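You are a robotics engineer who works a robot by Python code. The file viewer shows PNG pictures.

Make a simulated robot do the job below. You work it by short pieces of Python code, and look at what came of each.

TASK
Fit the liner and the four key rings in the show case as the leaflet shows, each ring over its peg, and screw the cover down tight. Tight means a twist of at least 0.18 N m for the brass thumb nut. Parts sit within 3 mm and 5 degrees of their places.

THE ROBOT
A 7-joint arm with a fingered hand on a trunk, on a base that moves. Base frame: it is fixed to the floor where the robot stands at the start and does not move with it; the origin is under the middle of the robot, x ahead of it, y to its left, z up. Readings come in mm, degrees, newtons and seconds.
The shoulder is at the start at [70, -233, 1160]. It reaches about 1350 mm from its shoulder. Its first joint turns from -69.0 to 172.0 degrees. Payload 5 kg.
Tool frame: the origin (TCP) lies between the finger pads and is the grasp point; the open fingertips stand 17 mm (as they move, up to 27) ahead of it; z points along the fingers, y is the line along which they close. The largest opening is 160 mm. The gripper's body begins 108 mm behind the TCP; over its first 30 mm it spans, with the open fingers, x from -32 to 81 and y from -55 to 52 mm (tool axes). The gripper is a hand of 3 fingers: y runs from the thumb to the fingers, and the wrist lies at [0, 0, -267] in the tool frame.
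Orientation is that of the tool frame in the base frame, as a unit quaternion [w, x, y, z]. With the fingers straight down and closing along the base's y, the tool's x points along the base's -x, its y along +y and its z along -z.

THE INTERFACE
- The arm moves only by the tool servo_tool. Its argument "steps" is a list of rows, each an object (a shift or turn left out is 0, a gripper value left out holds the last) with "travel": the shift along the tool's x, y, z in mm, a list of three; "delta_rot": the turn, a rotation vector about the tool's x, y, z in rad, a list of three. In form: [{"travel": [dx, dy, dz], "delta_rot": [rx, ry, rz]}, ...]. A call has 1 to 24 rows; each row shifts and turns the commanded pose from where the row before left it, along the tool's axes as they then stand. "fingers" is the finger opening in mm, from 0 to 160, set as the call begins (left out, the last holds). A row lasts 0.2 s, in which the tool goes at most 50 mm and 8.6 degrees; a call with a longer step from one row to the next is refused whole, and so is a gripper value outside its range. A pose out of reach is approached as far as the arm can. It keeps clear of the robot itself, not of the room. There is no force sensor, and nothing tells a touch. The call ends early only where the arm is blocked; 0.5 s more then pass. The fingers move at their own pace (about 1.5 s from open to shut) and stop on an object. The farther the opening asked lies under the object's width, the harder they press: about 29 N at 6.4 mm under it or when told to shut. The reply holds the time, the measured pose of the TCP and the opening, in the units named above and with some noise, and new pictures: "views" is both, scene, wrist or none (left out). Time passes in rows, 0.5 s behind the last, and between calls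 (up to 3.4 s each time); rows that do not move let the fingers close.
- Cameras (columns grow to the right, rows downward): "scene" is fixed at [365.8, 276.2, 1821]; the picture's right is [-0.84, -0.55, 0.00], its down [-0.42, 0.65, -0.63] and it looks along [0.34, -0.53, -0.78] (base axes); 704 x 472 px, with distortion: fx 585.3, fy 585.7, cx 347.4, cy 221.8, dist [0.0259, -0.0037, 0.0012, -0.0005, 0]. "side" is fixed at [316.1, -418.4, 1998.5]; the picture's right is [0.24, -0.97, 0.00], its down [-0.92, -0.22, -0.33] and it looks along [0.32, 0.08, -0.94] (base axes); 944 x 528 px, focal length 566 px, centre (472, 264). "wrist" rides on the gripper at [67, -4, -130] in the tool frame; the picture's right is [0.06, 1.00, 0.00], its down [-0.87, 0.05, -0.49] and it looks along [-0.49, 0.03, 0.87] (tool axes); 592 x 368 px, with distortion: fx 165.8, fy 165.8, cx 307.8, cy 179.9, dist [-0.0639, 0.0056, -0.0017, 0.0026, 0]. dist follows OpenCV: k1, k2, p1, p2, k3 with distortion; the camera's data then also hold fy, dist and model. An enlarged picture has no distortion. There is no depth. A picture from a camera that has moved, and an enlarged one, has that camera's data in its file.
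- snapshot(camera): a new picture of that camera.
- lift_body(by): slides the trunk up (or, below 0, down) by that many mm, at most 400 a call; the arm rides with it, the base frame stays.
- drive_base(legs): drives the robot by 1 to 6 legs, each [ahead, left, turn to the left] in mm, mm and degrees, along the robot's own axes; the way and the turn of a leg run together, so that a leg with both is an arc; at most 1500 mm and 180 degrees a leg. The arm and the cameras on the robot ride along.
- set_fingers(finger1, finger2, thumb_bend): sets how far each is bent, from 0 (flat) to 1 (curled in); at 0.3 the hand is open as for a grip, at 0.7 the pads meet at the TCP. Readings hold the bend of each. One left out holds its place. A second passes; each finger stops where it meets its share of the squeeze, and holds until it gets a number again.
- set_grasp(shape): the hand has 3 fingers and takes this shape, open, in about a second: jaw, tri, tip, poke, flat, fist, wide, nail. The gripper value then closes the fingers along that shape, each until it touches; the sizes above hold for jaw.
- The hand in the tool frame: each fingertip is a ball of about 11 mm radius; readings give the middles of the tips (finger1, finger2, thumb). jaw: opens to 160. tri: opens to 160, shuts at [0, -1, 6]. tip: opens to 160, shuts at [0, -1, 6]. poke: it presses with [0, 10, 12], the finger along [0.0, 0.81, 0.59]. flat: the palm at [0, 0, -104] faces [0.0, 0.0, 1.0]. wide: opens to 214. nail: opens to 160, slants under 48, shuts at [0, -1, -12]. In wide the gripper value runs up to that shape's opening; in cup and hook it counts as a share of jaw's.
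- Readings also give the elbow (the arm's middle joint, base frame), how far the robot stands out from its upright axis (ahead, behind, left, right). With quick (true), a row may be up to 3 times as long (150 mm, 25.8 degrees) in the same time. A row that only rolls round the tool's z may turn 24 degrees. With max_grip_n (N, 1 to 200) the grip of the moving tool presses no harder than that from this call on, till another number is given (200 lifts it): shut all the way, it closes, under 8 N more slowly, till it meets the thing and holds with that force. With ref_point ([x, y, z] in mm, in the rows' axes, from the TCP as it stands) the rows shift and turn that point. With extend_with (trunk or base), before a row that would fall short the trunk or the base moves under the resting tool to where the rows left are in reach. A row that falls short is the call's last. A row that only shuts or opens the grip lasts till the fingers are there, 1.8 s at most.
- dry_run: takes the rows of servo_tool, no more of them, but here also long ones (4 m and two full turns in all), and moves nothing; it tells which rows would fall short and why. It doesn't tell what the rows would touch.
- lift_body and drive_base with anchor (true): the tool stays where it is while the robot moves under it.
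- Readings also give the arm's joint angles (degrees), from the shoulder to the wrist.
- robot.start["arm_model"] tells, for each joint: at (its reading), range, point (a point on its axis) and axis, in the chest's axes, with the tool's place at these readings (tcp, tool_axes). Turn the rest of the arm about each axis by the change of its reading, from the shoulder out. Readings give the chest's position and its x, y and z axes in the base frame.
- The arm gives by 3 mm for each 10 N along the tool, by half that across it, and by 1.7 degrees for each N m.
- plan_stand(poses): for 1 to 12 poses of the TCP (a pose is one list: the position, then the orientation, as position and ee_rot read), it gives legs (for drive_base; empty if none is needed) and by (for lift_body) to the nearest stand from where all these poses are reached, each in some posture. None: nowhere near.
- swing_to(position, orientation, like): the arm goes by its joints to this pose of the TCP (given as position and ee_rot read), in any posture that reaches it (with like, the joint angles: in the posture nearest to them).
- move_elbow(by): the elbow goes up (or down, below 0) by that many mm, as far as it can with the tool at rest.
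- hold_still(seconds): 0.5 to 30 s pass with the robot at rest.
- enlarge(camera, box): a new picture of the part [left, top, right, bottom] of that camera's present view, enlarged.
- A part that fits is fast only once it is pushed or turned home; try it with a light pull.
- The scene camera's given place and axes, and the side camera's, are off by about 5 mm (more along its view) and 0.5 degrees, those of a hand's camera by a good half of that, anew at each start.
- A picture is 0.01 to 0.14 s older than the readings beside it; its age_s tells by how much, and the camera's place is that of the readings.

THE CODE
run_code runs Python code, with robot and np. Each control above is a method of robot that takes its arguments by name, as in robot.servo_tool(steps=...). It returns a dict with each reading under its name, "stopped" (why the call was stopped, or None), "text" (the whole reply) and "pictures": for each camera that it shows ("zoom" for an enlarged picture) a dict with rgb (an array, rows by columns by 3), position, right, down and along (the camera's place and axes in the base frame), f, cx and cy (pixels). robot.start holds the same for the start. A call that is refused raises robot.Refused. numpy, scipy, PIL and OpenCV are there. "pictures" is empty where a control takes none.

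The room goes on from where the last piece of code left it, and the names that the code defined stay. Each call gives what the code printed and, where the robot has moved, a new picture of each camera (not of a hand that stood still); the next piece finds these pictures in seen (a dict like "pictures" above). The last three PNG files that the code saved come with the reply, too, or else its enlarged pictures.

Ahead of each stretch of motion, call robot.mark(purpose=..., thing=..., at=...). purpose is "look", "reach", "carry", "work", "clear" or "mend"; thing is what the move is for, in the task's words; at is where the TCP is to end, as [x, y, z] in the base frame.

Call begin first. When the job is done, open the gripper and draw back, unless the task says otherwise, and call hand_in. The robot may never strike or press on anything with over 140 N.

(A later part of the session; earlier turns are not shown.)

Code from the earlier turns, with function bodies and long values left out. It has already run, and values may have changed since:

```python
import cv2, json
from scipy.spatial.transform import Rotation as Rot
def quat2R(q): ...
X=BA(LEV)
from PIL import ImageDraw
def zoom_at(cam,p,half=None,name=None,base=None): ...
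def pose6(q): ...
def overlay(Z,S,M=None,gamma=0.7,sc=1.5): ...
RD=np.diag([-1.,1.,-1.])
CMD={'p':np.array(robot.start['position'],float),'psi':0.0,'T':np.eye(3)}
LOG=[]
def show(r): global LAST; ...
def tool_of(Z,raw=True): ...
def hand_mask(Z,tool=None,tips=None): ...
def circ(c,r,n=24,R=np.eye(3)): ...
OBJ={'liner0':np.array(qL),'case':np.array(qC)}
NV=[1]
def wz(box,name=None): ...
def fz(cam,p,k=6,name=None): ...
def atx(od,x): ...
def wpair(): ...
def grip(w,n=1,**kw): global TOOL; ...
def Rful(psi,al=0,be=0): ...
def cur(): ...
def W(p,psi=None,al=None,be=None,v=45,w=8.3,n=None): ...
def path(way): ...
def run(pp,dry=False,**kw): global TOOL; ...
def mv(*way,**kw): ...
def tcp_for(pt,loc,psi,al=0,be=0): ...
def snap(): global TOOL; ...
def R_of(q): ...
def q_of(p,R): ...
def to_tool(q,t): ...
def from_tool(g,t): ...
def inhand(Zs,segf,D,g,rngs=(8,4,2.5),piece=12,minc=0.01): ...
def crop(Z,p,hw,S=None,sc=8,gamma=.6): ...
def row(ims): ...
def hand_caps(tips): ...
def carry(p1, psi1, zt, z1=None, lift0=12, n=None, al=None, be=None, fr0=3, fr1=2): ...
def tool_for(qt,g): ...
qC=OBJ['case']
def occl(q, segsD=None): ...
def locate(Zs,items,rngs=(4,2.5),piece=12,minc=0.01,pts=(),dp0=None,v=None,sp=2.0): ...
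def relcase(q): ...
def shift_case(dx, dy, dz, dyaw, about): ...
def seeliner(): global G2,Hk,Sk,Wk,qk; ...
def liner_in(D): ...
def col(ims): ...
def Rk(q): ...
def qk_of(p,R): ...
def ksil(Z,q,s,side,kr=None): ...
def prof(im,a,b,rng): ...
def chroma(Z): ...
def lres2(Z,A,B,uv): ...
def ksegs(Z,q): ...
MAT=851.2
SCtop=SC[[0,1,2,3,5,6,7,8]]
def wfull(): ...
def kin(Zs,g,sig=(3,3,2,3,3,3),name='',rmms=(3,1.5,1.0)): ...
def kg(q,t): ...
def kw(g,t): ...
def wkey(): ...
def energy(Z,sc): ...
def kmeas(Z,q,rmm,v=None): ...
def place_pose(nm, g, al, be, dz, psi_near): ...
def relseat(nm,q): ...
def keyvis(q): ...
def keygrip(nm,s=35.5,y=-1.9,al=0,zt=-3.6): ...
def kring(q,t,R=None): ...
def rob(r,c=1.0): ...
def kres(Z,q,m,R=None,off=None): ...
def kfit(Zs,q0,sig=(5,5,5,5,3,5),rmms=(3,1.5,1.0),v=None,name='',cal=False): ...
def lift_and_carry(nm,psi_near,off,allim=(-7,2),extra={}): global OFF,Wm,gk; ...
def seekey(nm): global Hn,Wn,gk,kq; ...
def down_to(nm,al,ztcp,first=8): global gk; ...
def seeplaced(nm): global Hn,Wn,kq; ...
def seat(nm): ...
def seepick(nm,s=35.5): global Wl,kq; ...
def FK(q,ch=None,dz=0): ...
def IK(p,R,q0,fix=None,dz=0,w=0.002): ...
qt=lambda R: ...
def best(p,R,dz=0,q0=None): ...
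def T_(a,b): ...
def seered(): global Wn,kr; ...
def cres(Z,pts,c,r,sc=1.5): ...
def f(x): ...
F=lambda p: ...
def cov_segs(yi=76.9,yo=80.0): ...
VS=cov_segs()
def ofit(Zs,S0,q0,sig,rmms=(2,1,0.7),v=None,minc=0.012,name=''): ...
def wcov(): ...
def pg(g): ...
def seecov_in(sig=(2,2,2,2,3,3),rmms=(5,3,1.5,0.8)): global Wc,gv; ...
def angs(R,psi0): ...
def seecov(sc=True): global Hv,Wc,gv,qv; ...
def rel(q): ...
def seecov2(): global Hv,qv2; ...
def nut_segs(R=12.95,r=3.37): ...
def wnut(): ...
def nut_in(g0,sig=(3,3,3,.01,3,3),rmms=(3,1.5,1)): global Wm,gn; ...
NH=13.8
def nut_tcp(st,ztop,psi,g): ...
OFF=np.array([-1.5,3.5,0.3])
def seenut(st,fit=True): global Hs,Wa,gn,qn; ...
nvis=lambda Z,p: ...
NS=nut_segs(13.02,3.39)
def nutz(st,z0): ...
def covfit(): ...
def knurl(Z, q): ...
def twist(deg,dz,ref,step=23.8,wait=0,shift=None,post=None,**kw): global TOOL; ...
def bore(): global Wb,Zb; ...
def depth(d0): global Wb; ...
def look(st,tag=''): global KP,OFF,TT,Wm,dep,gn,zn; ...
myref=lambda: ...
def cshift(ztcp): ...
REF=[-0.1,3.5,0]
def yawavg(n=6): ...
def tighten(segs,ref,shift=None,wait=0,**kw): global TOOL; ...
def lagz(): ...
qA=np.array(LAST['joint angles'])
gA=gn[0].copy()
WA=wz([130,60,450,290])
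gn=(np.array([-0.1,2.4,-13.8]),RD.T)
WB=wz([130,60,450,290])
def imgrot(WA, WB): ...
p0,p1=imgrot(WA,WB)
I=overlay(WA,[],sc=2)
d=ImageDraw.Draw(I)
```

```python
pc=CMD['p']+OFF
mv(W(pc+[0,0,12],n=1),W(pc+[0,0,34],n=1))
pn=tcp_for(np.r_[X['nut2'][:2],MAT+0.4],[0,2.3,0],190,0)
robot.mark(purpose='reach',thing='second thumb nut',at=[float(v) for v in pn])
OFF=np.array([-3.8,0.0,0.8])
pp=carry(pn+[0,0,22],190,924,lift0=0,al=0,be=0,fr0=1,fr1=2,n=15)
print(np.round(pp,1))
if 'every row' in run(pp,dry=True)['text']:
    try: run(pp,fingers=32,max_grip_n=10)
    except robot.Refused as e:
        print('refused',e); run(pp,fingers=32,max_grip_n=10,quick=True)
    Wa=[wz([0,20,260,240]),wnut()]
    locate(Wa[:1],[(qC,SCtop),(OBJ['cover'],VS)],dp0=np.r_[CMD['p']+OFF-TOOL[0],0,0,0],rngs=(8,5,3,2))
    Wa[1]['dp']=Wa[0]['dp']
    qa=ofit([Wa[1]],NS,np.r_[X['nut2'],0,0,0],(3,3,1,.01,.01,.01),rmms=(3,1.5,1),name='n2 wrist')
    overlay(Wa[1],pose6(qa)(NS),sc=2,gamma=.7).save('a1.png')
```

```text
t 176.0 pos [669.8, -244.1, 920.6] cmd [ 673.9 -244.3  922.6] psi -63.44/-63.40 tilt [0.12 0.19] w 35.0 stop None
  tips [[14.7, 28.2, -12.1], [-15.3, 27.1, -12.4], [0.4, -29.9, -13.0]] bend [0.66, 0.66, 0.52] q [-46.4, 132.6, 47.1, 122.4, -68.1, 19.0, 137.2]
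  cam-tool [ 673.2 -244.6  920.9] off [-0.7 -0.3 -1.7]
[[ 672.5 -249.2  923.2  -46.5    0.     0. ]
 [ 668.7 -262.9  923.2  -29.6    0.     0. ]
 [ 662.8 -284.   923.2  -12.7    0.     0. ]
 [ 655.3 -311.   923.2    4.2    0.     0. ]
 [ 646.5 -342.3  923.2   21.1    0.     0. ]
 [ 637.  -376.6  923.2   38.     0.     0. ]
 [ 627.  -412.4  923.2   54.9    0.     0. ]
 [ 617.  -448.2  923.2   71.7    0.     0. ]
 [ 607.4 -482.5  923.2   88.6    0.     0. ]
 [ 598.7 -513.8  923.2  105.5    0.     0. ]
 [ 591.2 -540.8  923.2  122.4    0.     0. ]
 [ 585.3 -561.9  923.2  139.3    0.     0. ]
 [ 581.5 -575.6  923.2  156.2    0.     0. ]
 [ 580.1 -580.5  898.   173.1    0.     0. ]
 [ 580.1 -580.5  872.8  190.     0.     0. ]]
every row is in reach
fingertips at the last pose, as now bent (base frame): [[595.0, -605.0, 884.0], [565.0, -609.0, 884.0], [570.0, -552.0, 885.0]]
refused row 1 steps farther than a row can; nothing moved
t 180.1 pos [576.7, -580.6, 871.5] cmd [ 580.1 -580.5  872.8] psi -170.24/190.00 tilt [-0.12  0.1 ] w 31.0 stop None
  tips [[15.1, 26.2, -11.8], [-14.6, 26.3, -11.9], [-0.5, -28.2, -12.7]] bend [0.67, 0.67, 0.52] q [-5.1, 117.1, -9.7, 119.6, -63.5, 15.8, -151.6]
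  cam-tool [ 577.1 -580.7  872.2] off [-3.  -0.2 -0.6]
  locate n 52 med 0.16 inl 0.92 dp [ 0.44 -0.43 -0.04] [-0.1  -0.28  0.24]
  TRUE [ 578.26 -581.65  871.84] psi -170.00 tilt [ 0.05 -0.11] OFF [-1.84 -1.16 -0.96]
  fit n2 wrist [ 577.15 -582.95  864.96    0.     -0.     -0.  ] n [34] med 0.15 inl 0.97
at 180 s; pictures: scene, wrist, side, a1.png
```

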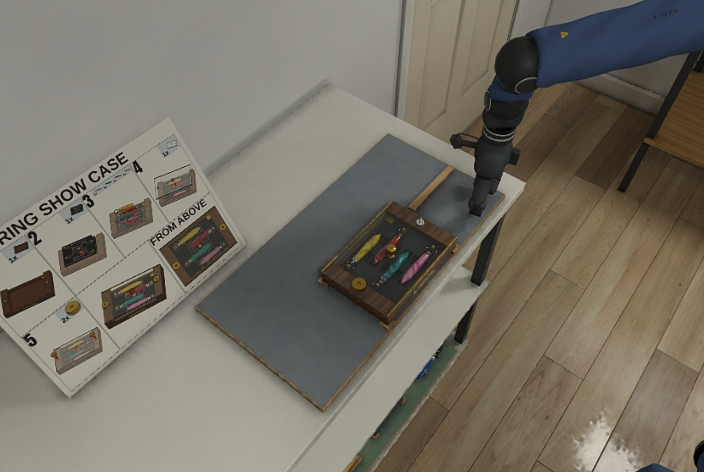

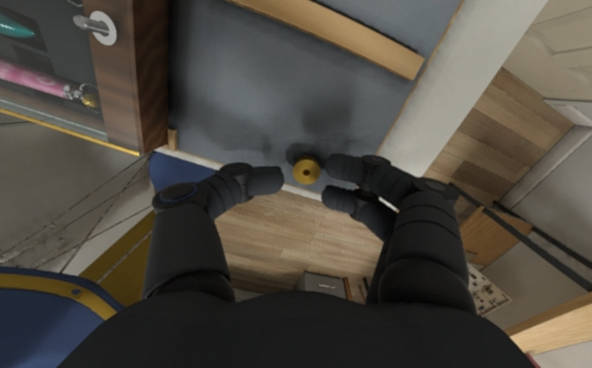

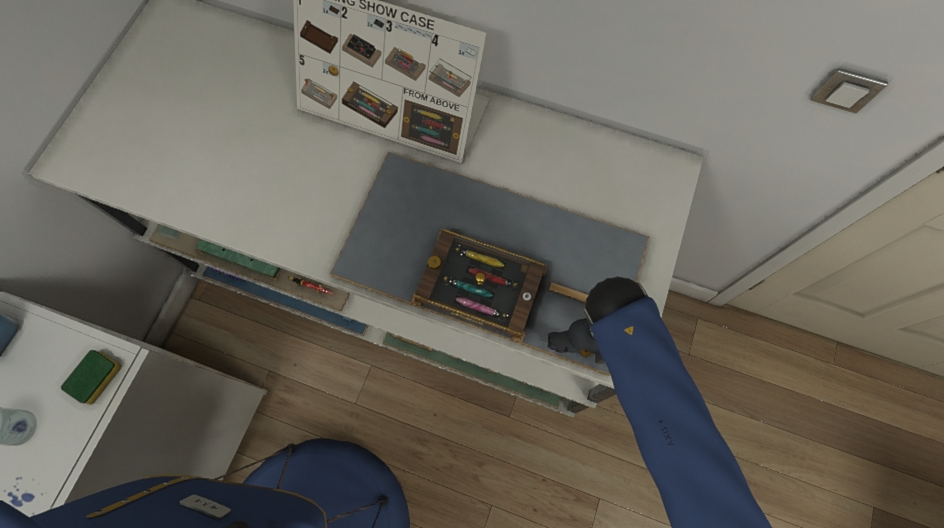

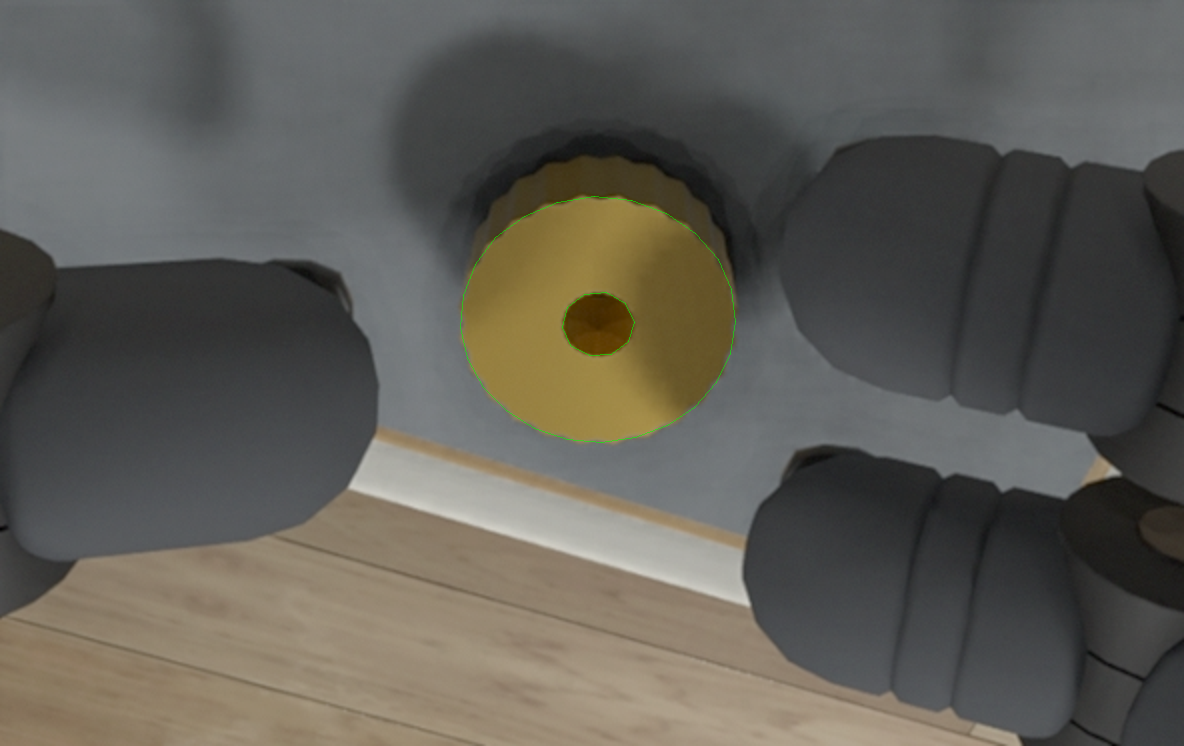

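```python
Hv=[fz('scene',qC[:3]+[0,70,0],5),fz('scene',qC[:3]+[0,-70,0],5),fz('side',qC[:3],5)]
for Z in Hv: Z['tool']=TT
qcv=ofit(Hv,VS[24:],OBJ['cover'],(2,2,.3,1,.1,.1),rmms=(1.5,0.8),name='cover'); print(OBJ['cover'])
Hs=[zoom_at(c,X['studR'],14,None,base=robot.start['pictures'][c]) for c in('scene','side')]
qs_=ofit(Hs,circ(np.zeros(3),2.03,10),np.r_[X['studR'],0,0,0],(1,1,.2,.01,.01,.01),rmms=(.8,.5),v=nvis,name='studR')
qe_=ofit(Hs,circ(np.zeros(3),8.1*1.007,16),np.r_[X['studR'][:2],887.7,0,0,0],(1,1,.3,.01,.01,.01),rmms=(1.2,.6),v=nvis,name='eyeR')
row([crop(Z,X['studR']-[0,0,6],90,np.r_[circ(qs_[:3],2,16),circ(qe_[:3],8.1,24)],sc=3) for Z in Hs]).save('a2.png')
g=TT[1].T@(qa[:3]-TT[0]); print('nut in tool',g.round(2))
pc=CMD['p']+OFF; pn=pc+TT[1]@(g-[0,2.3,-13.8])
mv(W(pn+[0,0,11],n=1),W(pn+[0,0,3],n=1),W(pn,n=1))
nut_in((np.array([0,2.3,-13.8]),RD.T),sig=(3,3,3,.01,.2,.2))
if abs(gn[0][0])<1.2 and abs(gn[0][1]-2.3)<1.3 and abs(gn[0][2]+14)<1.1:
    grip(8,max_grip_n=10); nut_in(gn,sig=(2,2,2,.01,4,4))
```

```text
fit cover [ 662.91 -340.25  887.85   83.7    -0.07    0.03] n [30, 30, 50] med 0.33 inl 0.89
[ 663.09  -338.721  887.754   83.854   -0.119    0.064]
  fit studR [ 651.9  -441.13  900.54    0.     -0.     -0.  ] n [8, 6] med 0.27 inl 0.93
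  fit eyeR [ 651.86 -440.69  887.32    0.     -0.     -0.  ] n [16, 16] med 0.42 inl 1.0
nut in tool [-1.33  1.07  6.88]
t 181.2 pos [573.7, -579.3, 851.3] cmd [ 578.6 -579.5  852.1] psi -170.24/190.00 tilt [-0.12  0.1 ] w 31.3 stop None
  tips [[15.1, 26.2, -11.8], [-15.1, 27.0, -11.9], [-0.5, -28.2, -12.7]] bend [0.67, 0.67, 0.52] q [-6.7, 116.0, -9.8, 119.8, -62.7, 13.9, -151.3]
  cam-tool [ 575.5 -579.3  851.6] off [-3.1  0.3 -0.5]
  fit  [ 576.14 -581.54  865.93 -170.14   -0.04    0.07] n [34] med 0.12 inl 1.0
  in tool [  0.17   2.35 -14.31] [-0.    0.03  0.02]
t 183.2 pos [574.0, -580.0, 851.2] cmd [ 578.6 -579.5  852.1] psi -170.24/190.00 tilt [-0.12  0.1 ] w 16.8 stop None
  tips [[15.4, 19.4, -12.1], [-14.9, 19.7, -11.9], [-0.2, -19.2, -13.9]] bend [0.71, 0.71, 0.57] q [-6.5, 115.9, -9.9, 119.9, -62.7, 13.9, -151.3]
  fit  [ 575.5  -581.27  868.12 -170.14    1.76   -0.29] n [28] med 0.12 inl 1.0
  in tool [  0.07   2.04 -16.61] [-0.01 -1.65  0.68]
at 183 s; pictures: scene, wrist, side, a2.png, a1.png
```

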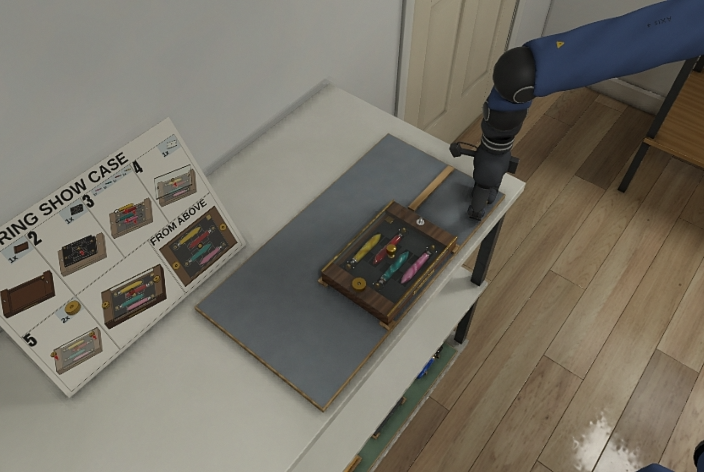

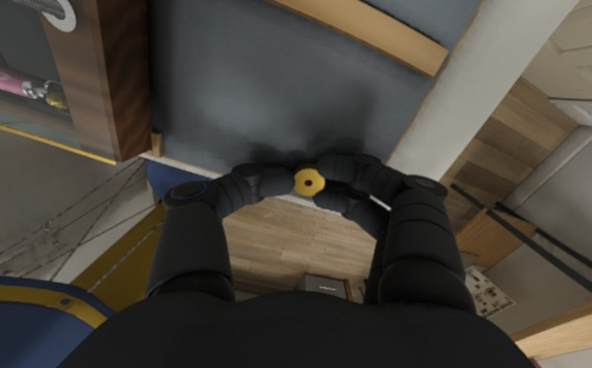

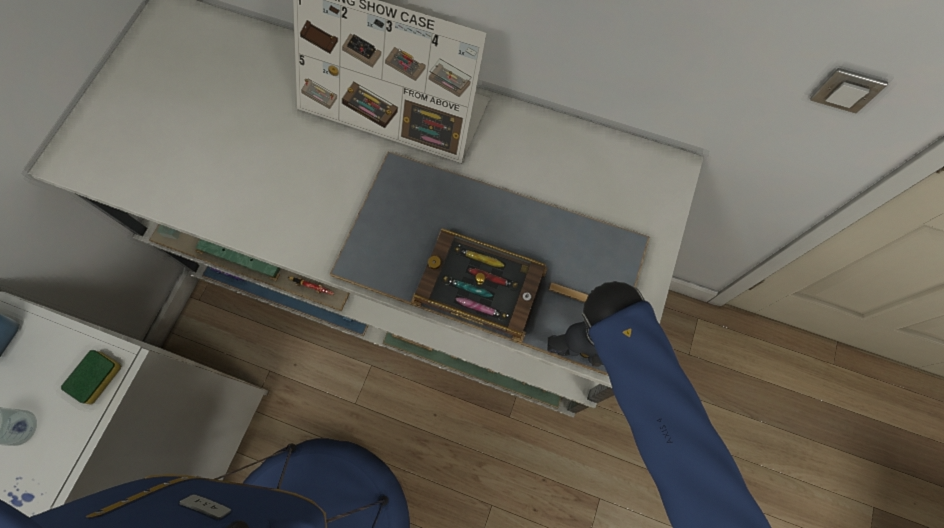

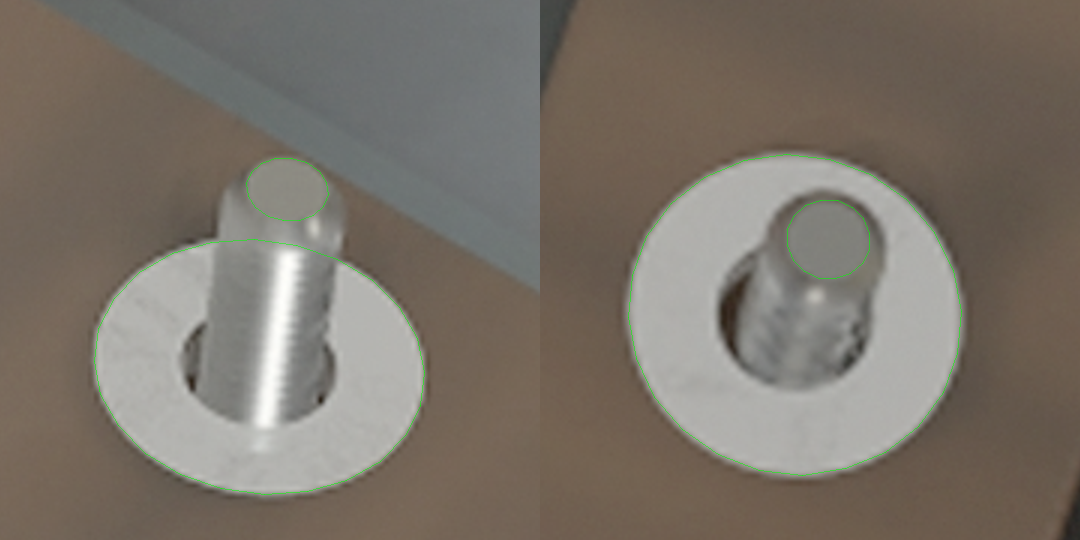

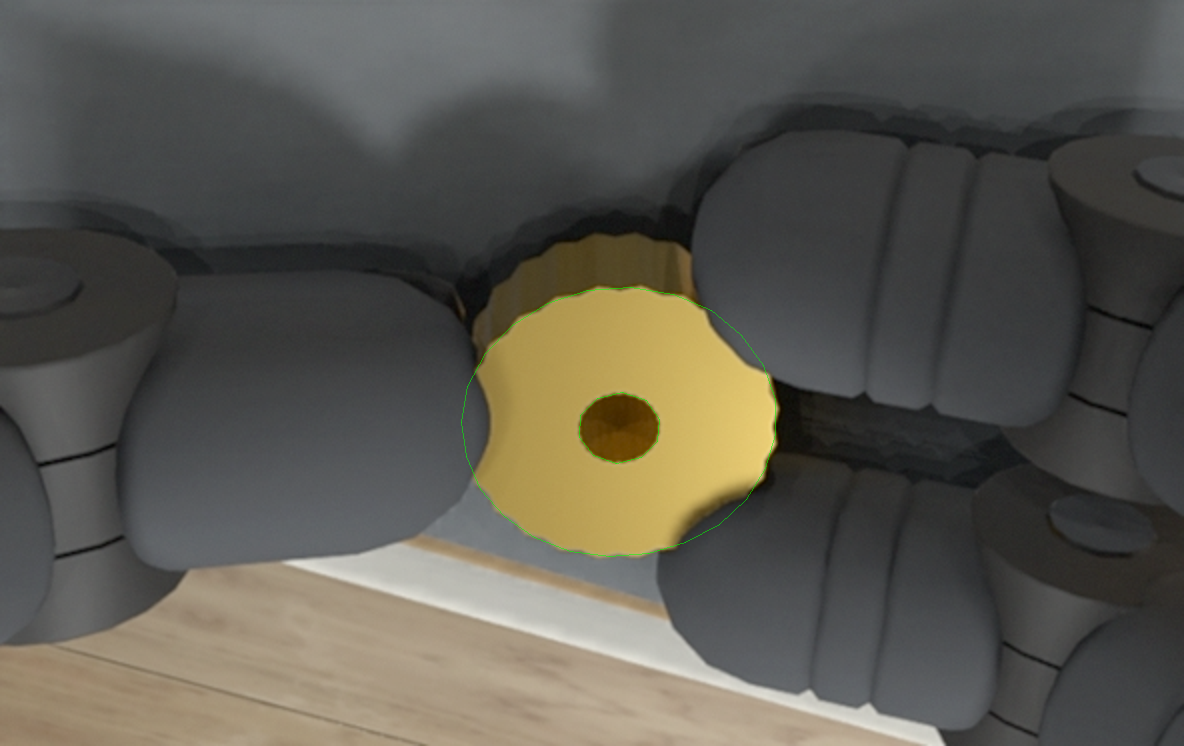

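```python
X['studR']=np.array([651.9,-441.13,900.6]); qC=qC+np.array([-0.1,-0.4,0,0]); OBJ['case']=qC
OBJ['liner']=OBJ['liner']+np.array([-0.1,-0.4,0,0]+[0]*(len(OBJ['liner'])-4))
OBJ['cover']=np.array([662.93,-339.1,887.6,83.77,0,0])
robot.mark(purpose='carry',thing='second thumb nut',at=[float(X['studR'][0]),float(X['studR'][1]),890.0])
p=nut_tcp('studR',X['studR'][2]+4.5+NH,212,gn[0]+[0,0.3,0.8]); OFF=np.array([-2.3,1.6,-0.3]); print(p)
pp=carry(p,212,914,lift0=8,al=0,be=0,fr0=3,fr1=2,n=9)
print(np.round(pp,1))
if 'every row' in run(pp,dry=True)['text']:
    run(pp); Wm=seenut('studR')
```

```text
[ 650.6   -439.182  903.091]
[[ 578.6 -579.5  860.1  190.     0.     0. ]
 [ 578.6 -579.5  878.2  192.4    0.     0. ]
 [ 578.6 -579.5  896.2  194.9    0.     0. ]
 [ 584.1 -569.3  914.3  197.3    0.     0. ]
 [ 597.9 -543.6  914.3  199.8    0.     0. ]
 [ 615.7 -510.2  914.3  202.2    0.     0. ]
 [ 633.6 -476.8  914.3  204.7    0.     0. ]
 [ 647.4 -451.1  914.3  207.1    0.     0. ]
 [ 652.9 -440.8  908.8  209.6    0.     0. ]
 [ 652.9 -440.8  903.4  212.     0.     0. ]]
every row is in reach
fingertips at the last pose, as now bent (base frame): [[671.0, -449.0, 914.0], [646.0, -465.0, 914.0], [638.0, -424.0, 916.0]]
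t 185.6 pos [649.2, -440.8, 902.5] cmd [ 652.9 -440.8  903.4] psi -148.09/212.00 tilt [-0.16 -0.28] w 17.1 stop None
  tips [[15.4, 19.4, -12.1], [-14.9, 19.7, -11.9], [-0.1, -18.7, -14.1]] bend [0.71, 0.71, 0.57] q [-24.5, 129.0, 11.1, 120.7, -56.3, 20.2, -156.4]
  cam-tool [ 651.1 -439.4  901.7] off [-1.8  1.3 -1.7]
  fit  [ 652.82 -441.66  916.69 -148.16    1.7     0.63] n [28] med 0.24 inl 1.0
  in tool [  0.22   2.9  -14.99] [-0.01 -2.1   0.67]
  locate n 66 med 0.19 inl 0.97 dp [-0.38  0.46  1.52] [-0.06  0.03 -0.5 ]
  TRUE [ 650.29 -438.62  903.27] psi -148.66 tilt [-0.12 -0.49] OFF [-2.6   2.16 -0.12]
  nut top - stud tip [ 0.12  0.28 17.68] tilt [1.7 0.6]
at 186 s; pictures: scene, wrist, side, a1.png, a2.png
```

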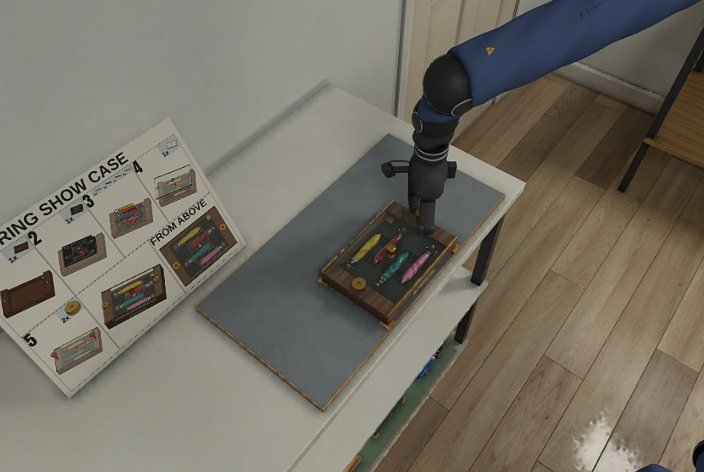

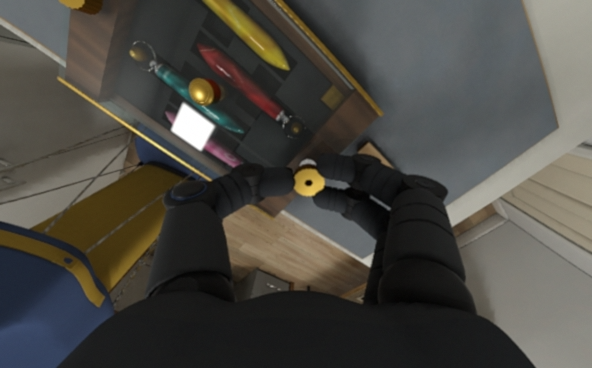

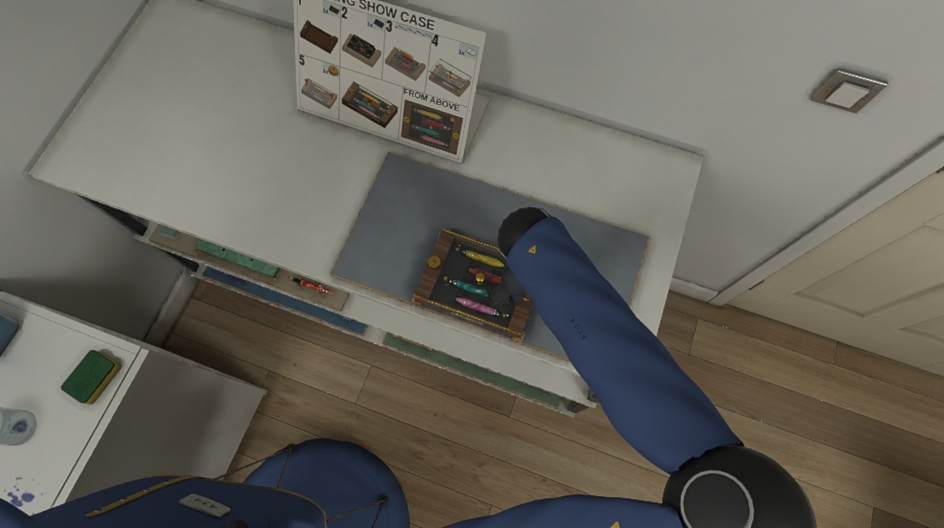

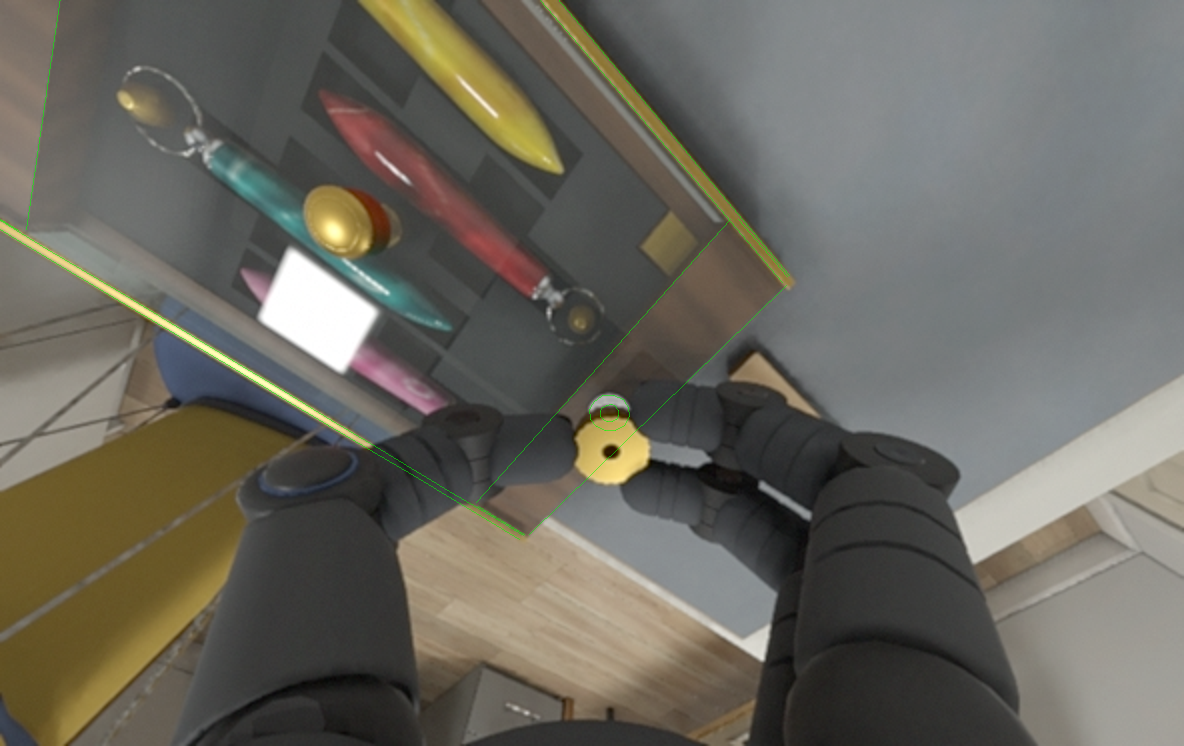

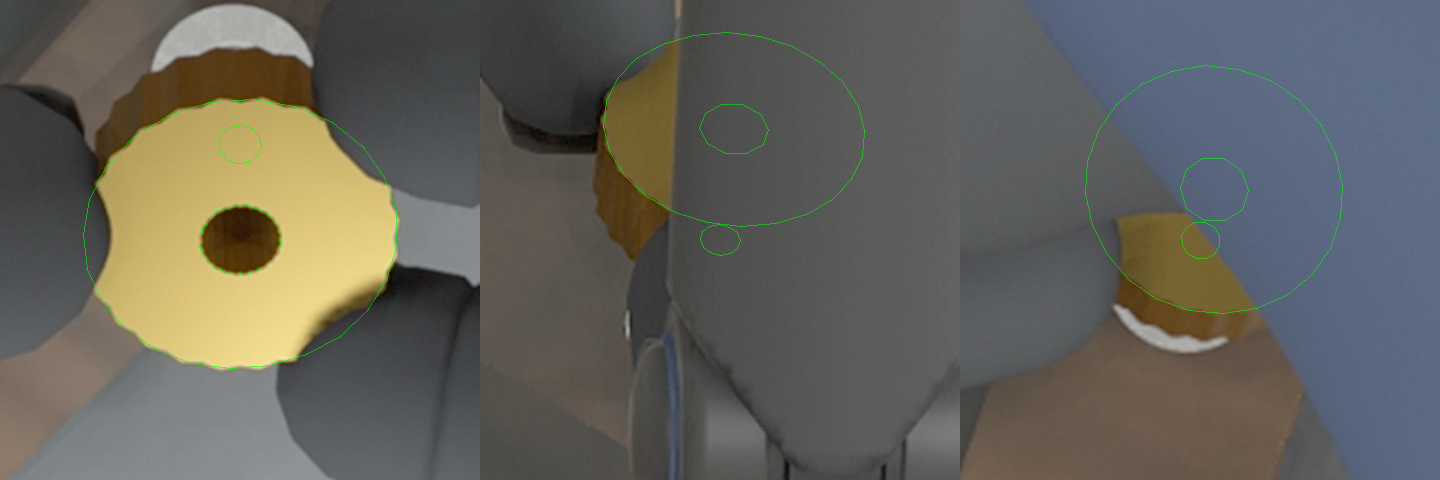

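```python
pc=CMD['p']+OFF; d=np.array([0,-0.45,0])
mv(W(pc+d+[0,0,-3],n=1),W(pc+d+[0,0,-12],n=3),W(pc+d+[0,0,-14.4],n=2))
Wm=seenut('studR')
dep=4.6; look('studR','on thread')
```

```text
t 187.1 pos [648.9, -440.5, 890.4] cmd [ 652.9 -441.2  889. ] psi -148.20/212.00 tilt [ 0.2 -0.3] w 17.1 stop None
  tips [[15.0, 18.2, -13.4], [-15.3, 18.0, -11.4], [-0.4, -18.8, -13.8]] bend [0.72, 0.72, 0.57] q [-25.7, 128.6, 11.0, 120.8, -55.5, 18.9, -156.3]
  cam-tool [ 649.8 -440.6  890.2] off [-3.1  0.7  1.2]
  fit  [ 651.15 -442.39  905.63 -148.18    0.02    0.12] n [29] med 0.15 inl 0.97
  in tool [  0.14   2.35 -15.45] [ 0.   -0.39  0.03]
  locate n 57 med 0.23 inl 0.91 dp [ 0.7   1.32 -0.3 ] [-0.02  0.02 -0.04]
  TRUE [ 650.44 -439.23  889.89] psi -148.23 tilt [ 0.04 -0.34] OFF [-2.46  2.    0.9 ]
  nut top - stud tip [-0.12  0.06  4.76] tilt [0.  0.1]
  fit  [ 651.14 -442.39  905.62 -148.18   -0.19    0.  ] n [29] med 0.17 inl 0.97
  fit bore [ 651.12 -442.35  905.62 -148.18   -0.19    0.  ] n [20] med 0.18 inl 1.0
  on thread depth 4.92 in tool [  0.13   2.35 -15.45] TCP [ 650.57 -439.29  890.06] OFF [-2.33  1.94  1.07] knurl world 12.55 in hand 10.74 psi -148.19 cmd -148.00
at 187 s; pictures: scene, wrist, side, a2.png, a1.png
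```

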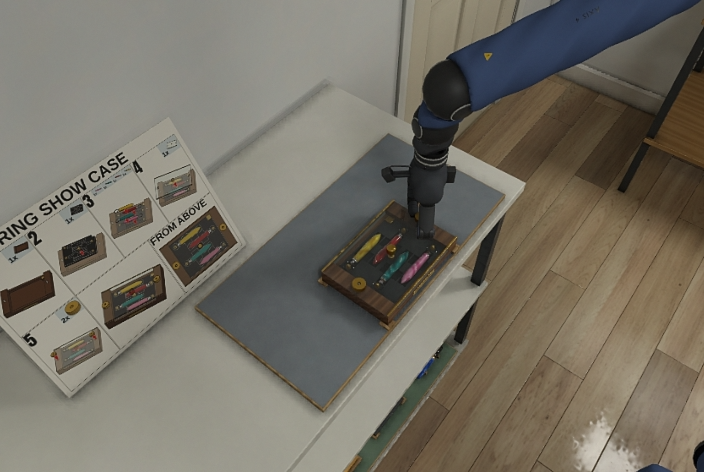

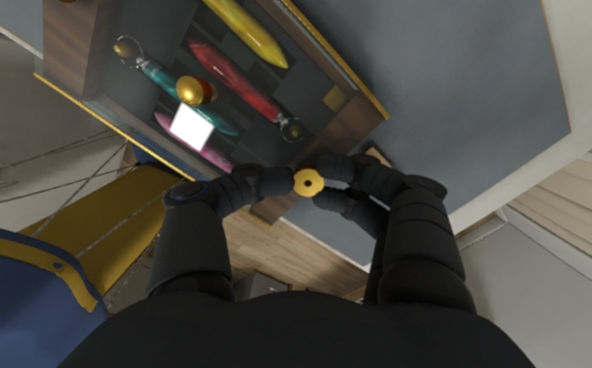

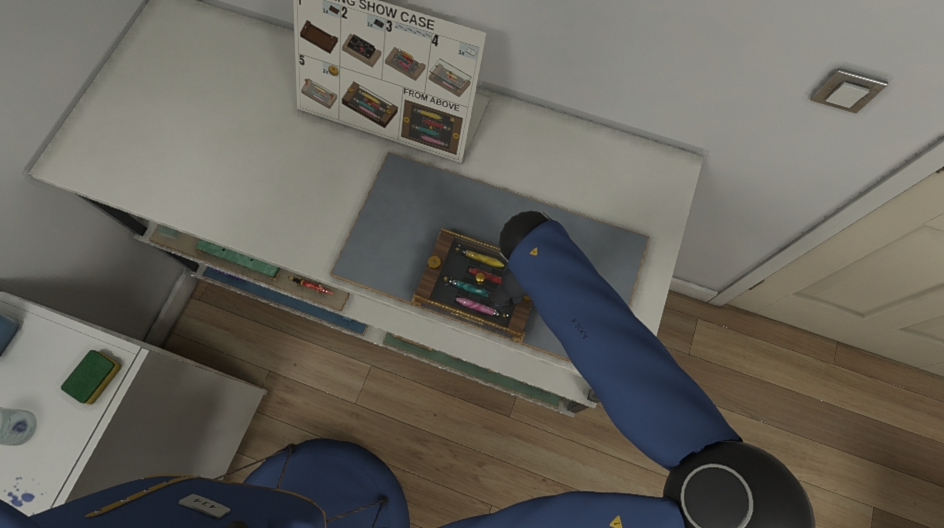

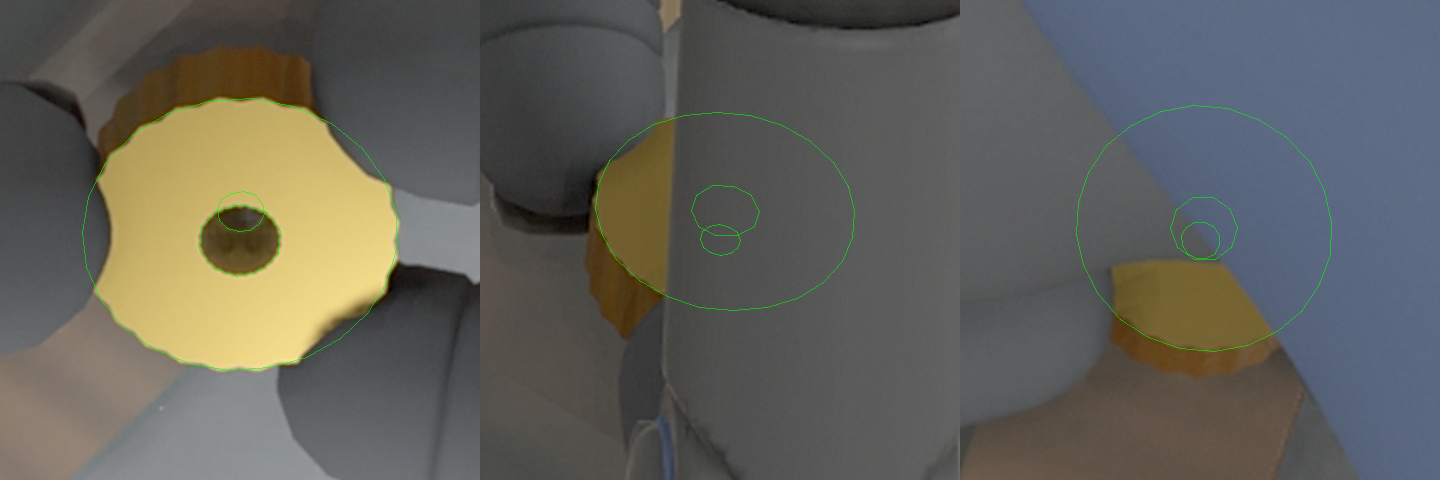

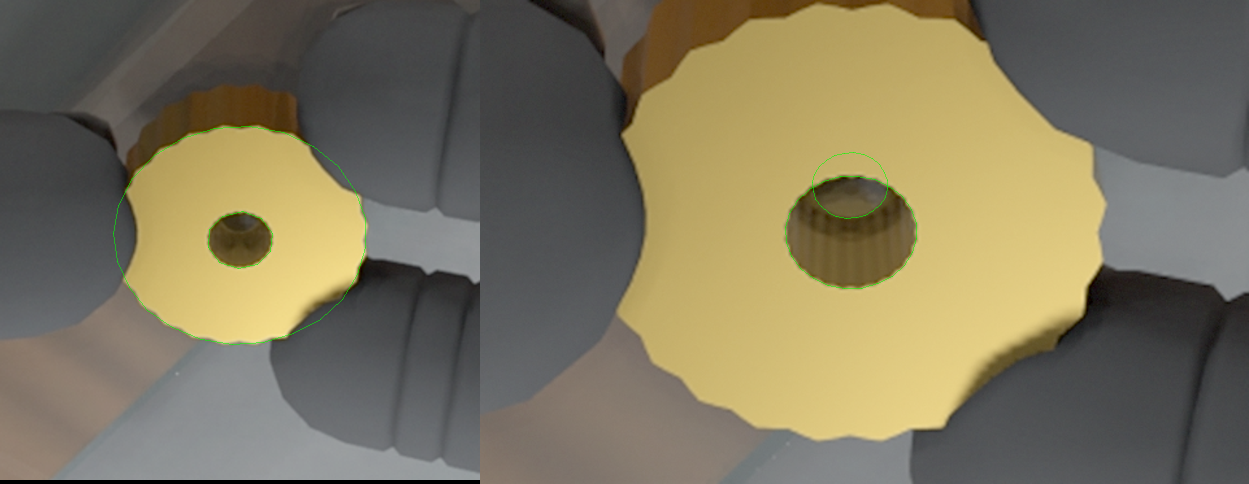

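```python
robot.mark(purpose='work',thing='second thumb nut',at=[float(X['studR'][0]),float(X['studR'][1]),888.0])
REF=[0.0,3.5,0]
r=twist(320,0.5,REF,max_grip_n=14)
look('studR','stroke 1')
if not r['stopped'] and dep<4.35:
    r=twist(-322,-0.7,REF,wait=1,fingers=34); look('studR','unwound')
    r=twist(322,0.8,REF,shift=cshift(889.5),wait=2,fingers=8,max_grip_n=14); look('studR','stroke 2')
```

```text
t 190.5 pos [646.2, -442.6, 888.7] cmd [ 651.4 -443.1  888.5] psi -108.55/-108.00 tilt [-0.12 -0.23] w 15.9 stop None
  tips [[15.0, 18.2, -13.4], [-14.7, 18.2, -11.9], [0.8, -18.6, -14.5]] bend [0.72, 0.72, 0.58] q [-35.1, 115.8, 31.3, 119.6, -74.0, 14.4, 160.5]
  fit  [ 651.26 -442.62  905.66 -108.56   -0.06    0.08] n [28] med 0.12 inl 1.0
  fit bore [ 651.21 -442.62  905.66 -108.56   -0.06    0.08] n [20] med 0.15 inl 1.0
  stroke 1 depth 4.12 in tool [  0.17   2.68 -15.9 ] TCP [ 649.29 -440.5   888.82] OFF [-2.13  2.62  0.33] knurl world 9.00 in hand 12.56 psi -108.56 cmd -108.00
t 195.3 pos [647.3, -442.7, 887.6] cmd [ 652.8 -441.3  889.2] psi -145.81/214.00 tilt [ 0.14 -0.08] w 32.7 stop None
  tips [[14.8, 26.8, -10.9], [-15.0, 26.9, -11.9], [0.0, -28.8, -13.2]] bend [0.66, 0.67, 0.51] q [-24.8, 131.4, 7.5, 120.9, -51.3, 19.8, -157.9]
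  fit  [ 652.23 -442.9   903.91 -145.88   -0.22    0.02] n [34] med 0.09 inl 1.0
  fit bore [ 652.2  -442.87  903.91 -145.88   -0.22    0.02] n [20] med 0.15 inl 1.0
  unwound depth 4.08 in tool [  0.29   1.88 -15.87] TCP [ 650.63 -439.77  888.8 ] OFF [-2.17  1.52 -0.39] knurl world 9.25 in hand 5.13 psi -145.88 cmd -146.00
t 199.9 pos [646.3, -443.2, 887.4] cmd [ 651.5 -442.5  889.1] psi -108.71/-108.00 tilt [-0.07  0.09] w 14.8 stop None
  tips [[15.0, 17.9, -12.1], [-15.2, 17.2, -12.3], [-0.2, -19.0, -13.8]] bend [0.72, 0.72, 0.57] q [-33.6, 116.7, 29.0, 119.7, -72.4, 15.0, 160.7]
  fit  [ 650.77 -443.69  904.77 -108.64   -0.08    0.16] n [30] med 0.1 inl 0.97
  fit bore [ 650.7  -443.67  904.77 -108.64   -0.08    0.16] n [20] med 0.09 inl 1.0
  stroke 2 depth 3.18 in tool [  0.15   2.32 -16.11] TCP [ 649.62 -440.56  887.68] OFF [-1.84  1.92 -1.41] knurl world 5.58 in hand 9.22 psi -108.64 cmd -108.00
at 200 s; pictures: scene, wrist, side, a1.png
```

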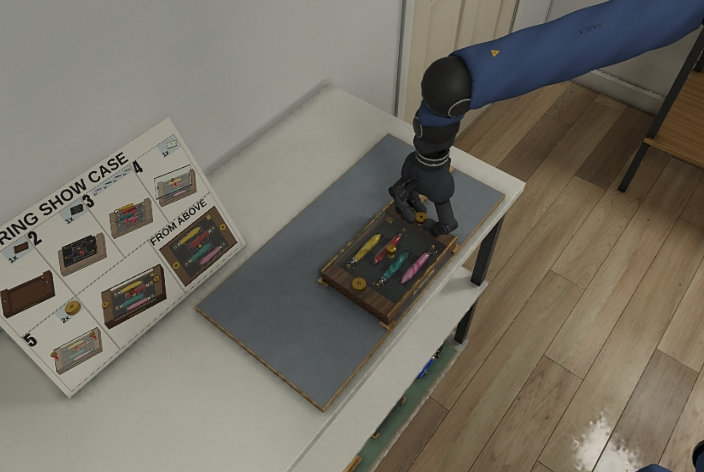

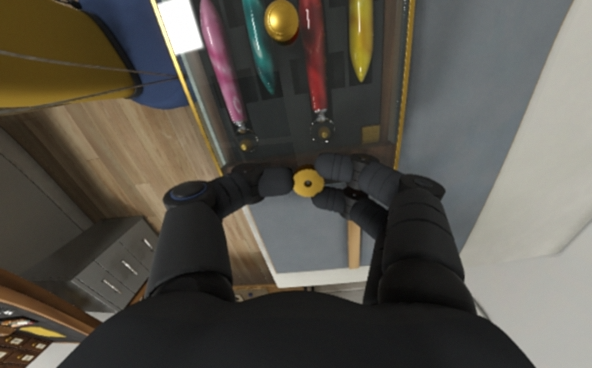

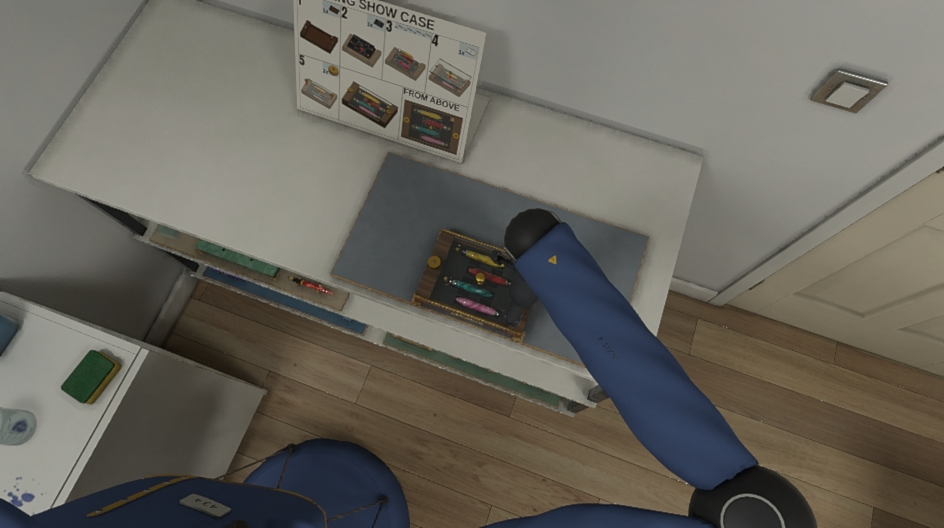

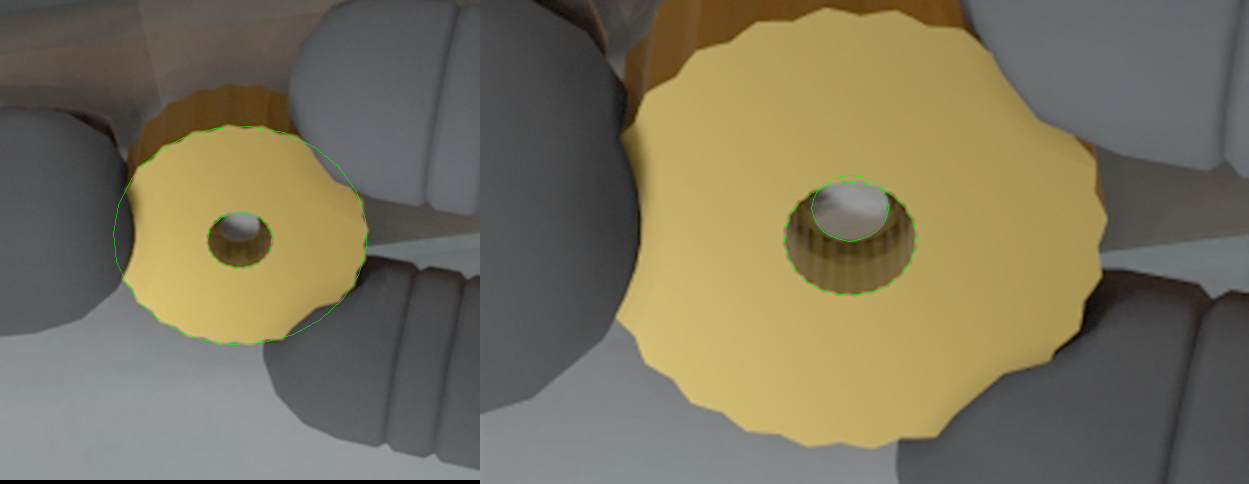

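```python
for k,(zt,dz) in enumerate([(889.3,0.5),(888.7,0.2)]):
    r=twist(-322,-0.5,REF,wait=1,fingers=34); look('studR','unwound')
    if r['stopped']: break
    d0=dep
    r=twist(322,dz,REF,shift=cshift(zt),wait=2,fingers=8,max_grip_n=14); look('studR','stroke %d'%(k+3))
    if r['stopped'] or d0-dep<0.7: break
```

```text
t 204.5 pos [648.6, -440.5, 887.3] cmd [ 652.8 -440.7  889.6] psi -146.03/214.00 tilt [0. 0.] w 35.3 stop None
  tips [[13.9, 28.0, -12.0], [-15.7, 28.5, -12.2], [0.3, -28.5, -13.6]] bend [0.66, 0.66, 0.52] q [-24.7, 133.5, 5.5, 121.0, -48.3, 20.3, -157.1]
  fit  [ 650.47 -441.77  903.54 -145.99   -0.11    0.05] n [34] med 0.07 inl 1.0
  fit bore [ 650.44 -441.73  903.54 -145.99   -0.11    0.05] n [20] med 0.14 inl 1.0
  unwound depth 3.16 in tool [ -0.52   2.43 -16.15] TCP [ 650.97 -438.85  887.6 ] OFF [-1.86  1.81 -1.98] knurl world 5.70 in hand 1.69 psi -145.99 cmd -146.00
t 208.5 pos [647.8, -442.0, 888.8] cmd [ 651.1 -442.7  890.8] psi -108.39/-108.00 tilt [ 0.04 -0.25] w 16.2 stop None
  tips [[15.0, 16.7, -12.1], [-14.9, 18.0, -12.1], [0.2, -18.9, -15.0]] bend [0.72, 0.72, 0.56] q [-32.7, 117.7, 27.3, 119.9, -71.2, 15.2, 160.8]
  fit  [ 651.05 -443.77  904.   -108.39   -0.08   -0.02] n [27] med 0.14 inl 1.0
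  fit bore [ 651.   -443.77  904.   -108.39   -0.08   -0.02] n [20] med 0.19 inl 1.0
  stroke 3 depth 2.32 in tool [  0.03   1.96 -14.21] TCP [ 650.06 -440.63  888.7 ] OFF [-1.06  2.11 -2.08] knurl world 11.41 in hand 14.80 psi -108.39 cmd -108.00
t 213.1 pos [647.9, -440.3, 889.0] cmd [ 652.5 -440.9  891.3] psi -146.06/214.00 tilt [-0.04 -0.25] w 32.9 stop None
  tips [[14.6, 28.0, -11.9], [-15.4, 27.6, -12.1], [0.0, -29.4, -13.2]] bend [0.66, 0.66, 0.52] q [-24.0, 136.2, 2.8, 121.3, -44.8, 21.1, -156.1]
  fit  [ 650.51 -440.99  903.73 -146.09   -0.16    0.05] n [34] med 0.07 inl 1.0
  fit bore [ 650.46 -440.95  903.73 -146.09   -0.16    0.05] n [20] med 0.18 inl 1.0
  unwound depth 2.40 in tool [  0.46   2.55 -14.13] TCP [ 650.1  -439.33  888.87] OFF [-2.4   1.58 -2.42] knurl world 11.61 in hand 7.70 psi -146.09 cmd -146.00
t 217.7 pos [647.3, -441.8, 888.4] cmd [ 651.7 -442.5  890.9] psi -108.55/-108.00 tilt [-0.03 -0.16] w 15.1 stop None
  tips [[15.0, 17.5, -11.7], [-15.5, 17.6, -11.7], [-0.7, -17.8, -13.9]] bend [0.72, 0.71, 0.58] q [-32.9, 117.7, 27.3, 119.9, -71.1, 15.2, 161.0]
  fit  [ 651.8  -441.59  902.31 -108.45   -0.13   -0.01] n [27] med 0.15 inl 1.0
  fit bore [ 651.75 -441.59  902.31 -108.45   -0.13   -0.01] n [20] med 0.16 inl 1.0
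  stroke 4 depth 1.42 in tool [ -0.19   2.4  -13.09] TCP [ 649.67 -440.25  888.93] OFF [-2.    2.3  -1.99] knurl world 8.15 in hand 11.60 psi -108.45 cmd -108.00
at 218 s; pictures: scene, wrist, side, a1.png
```

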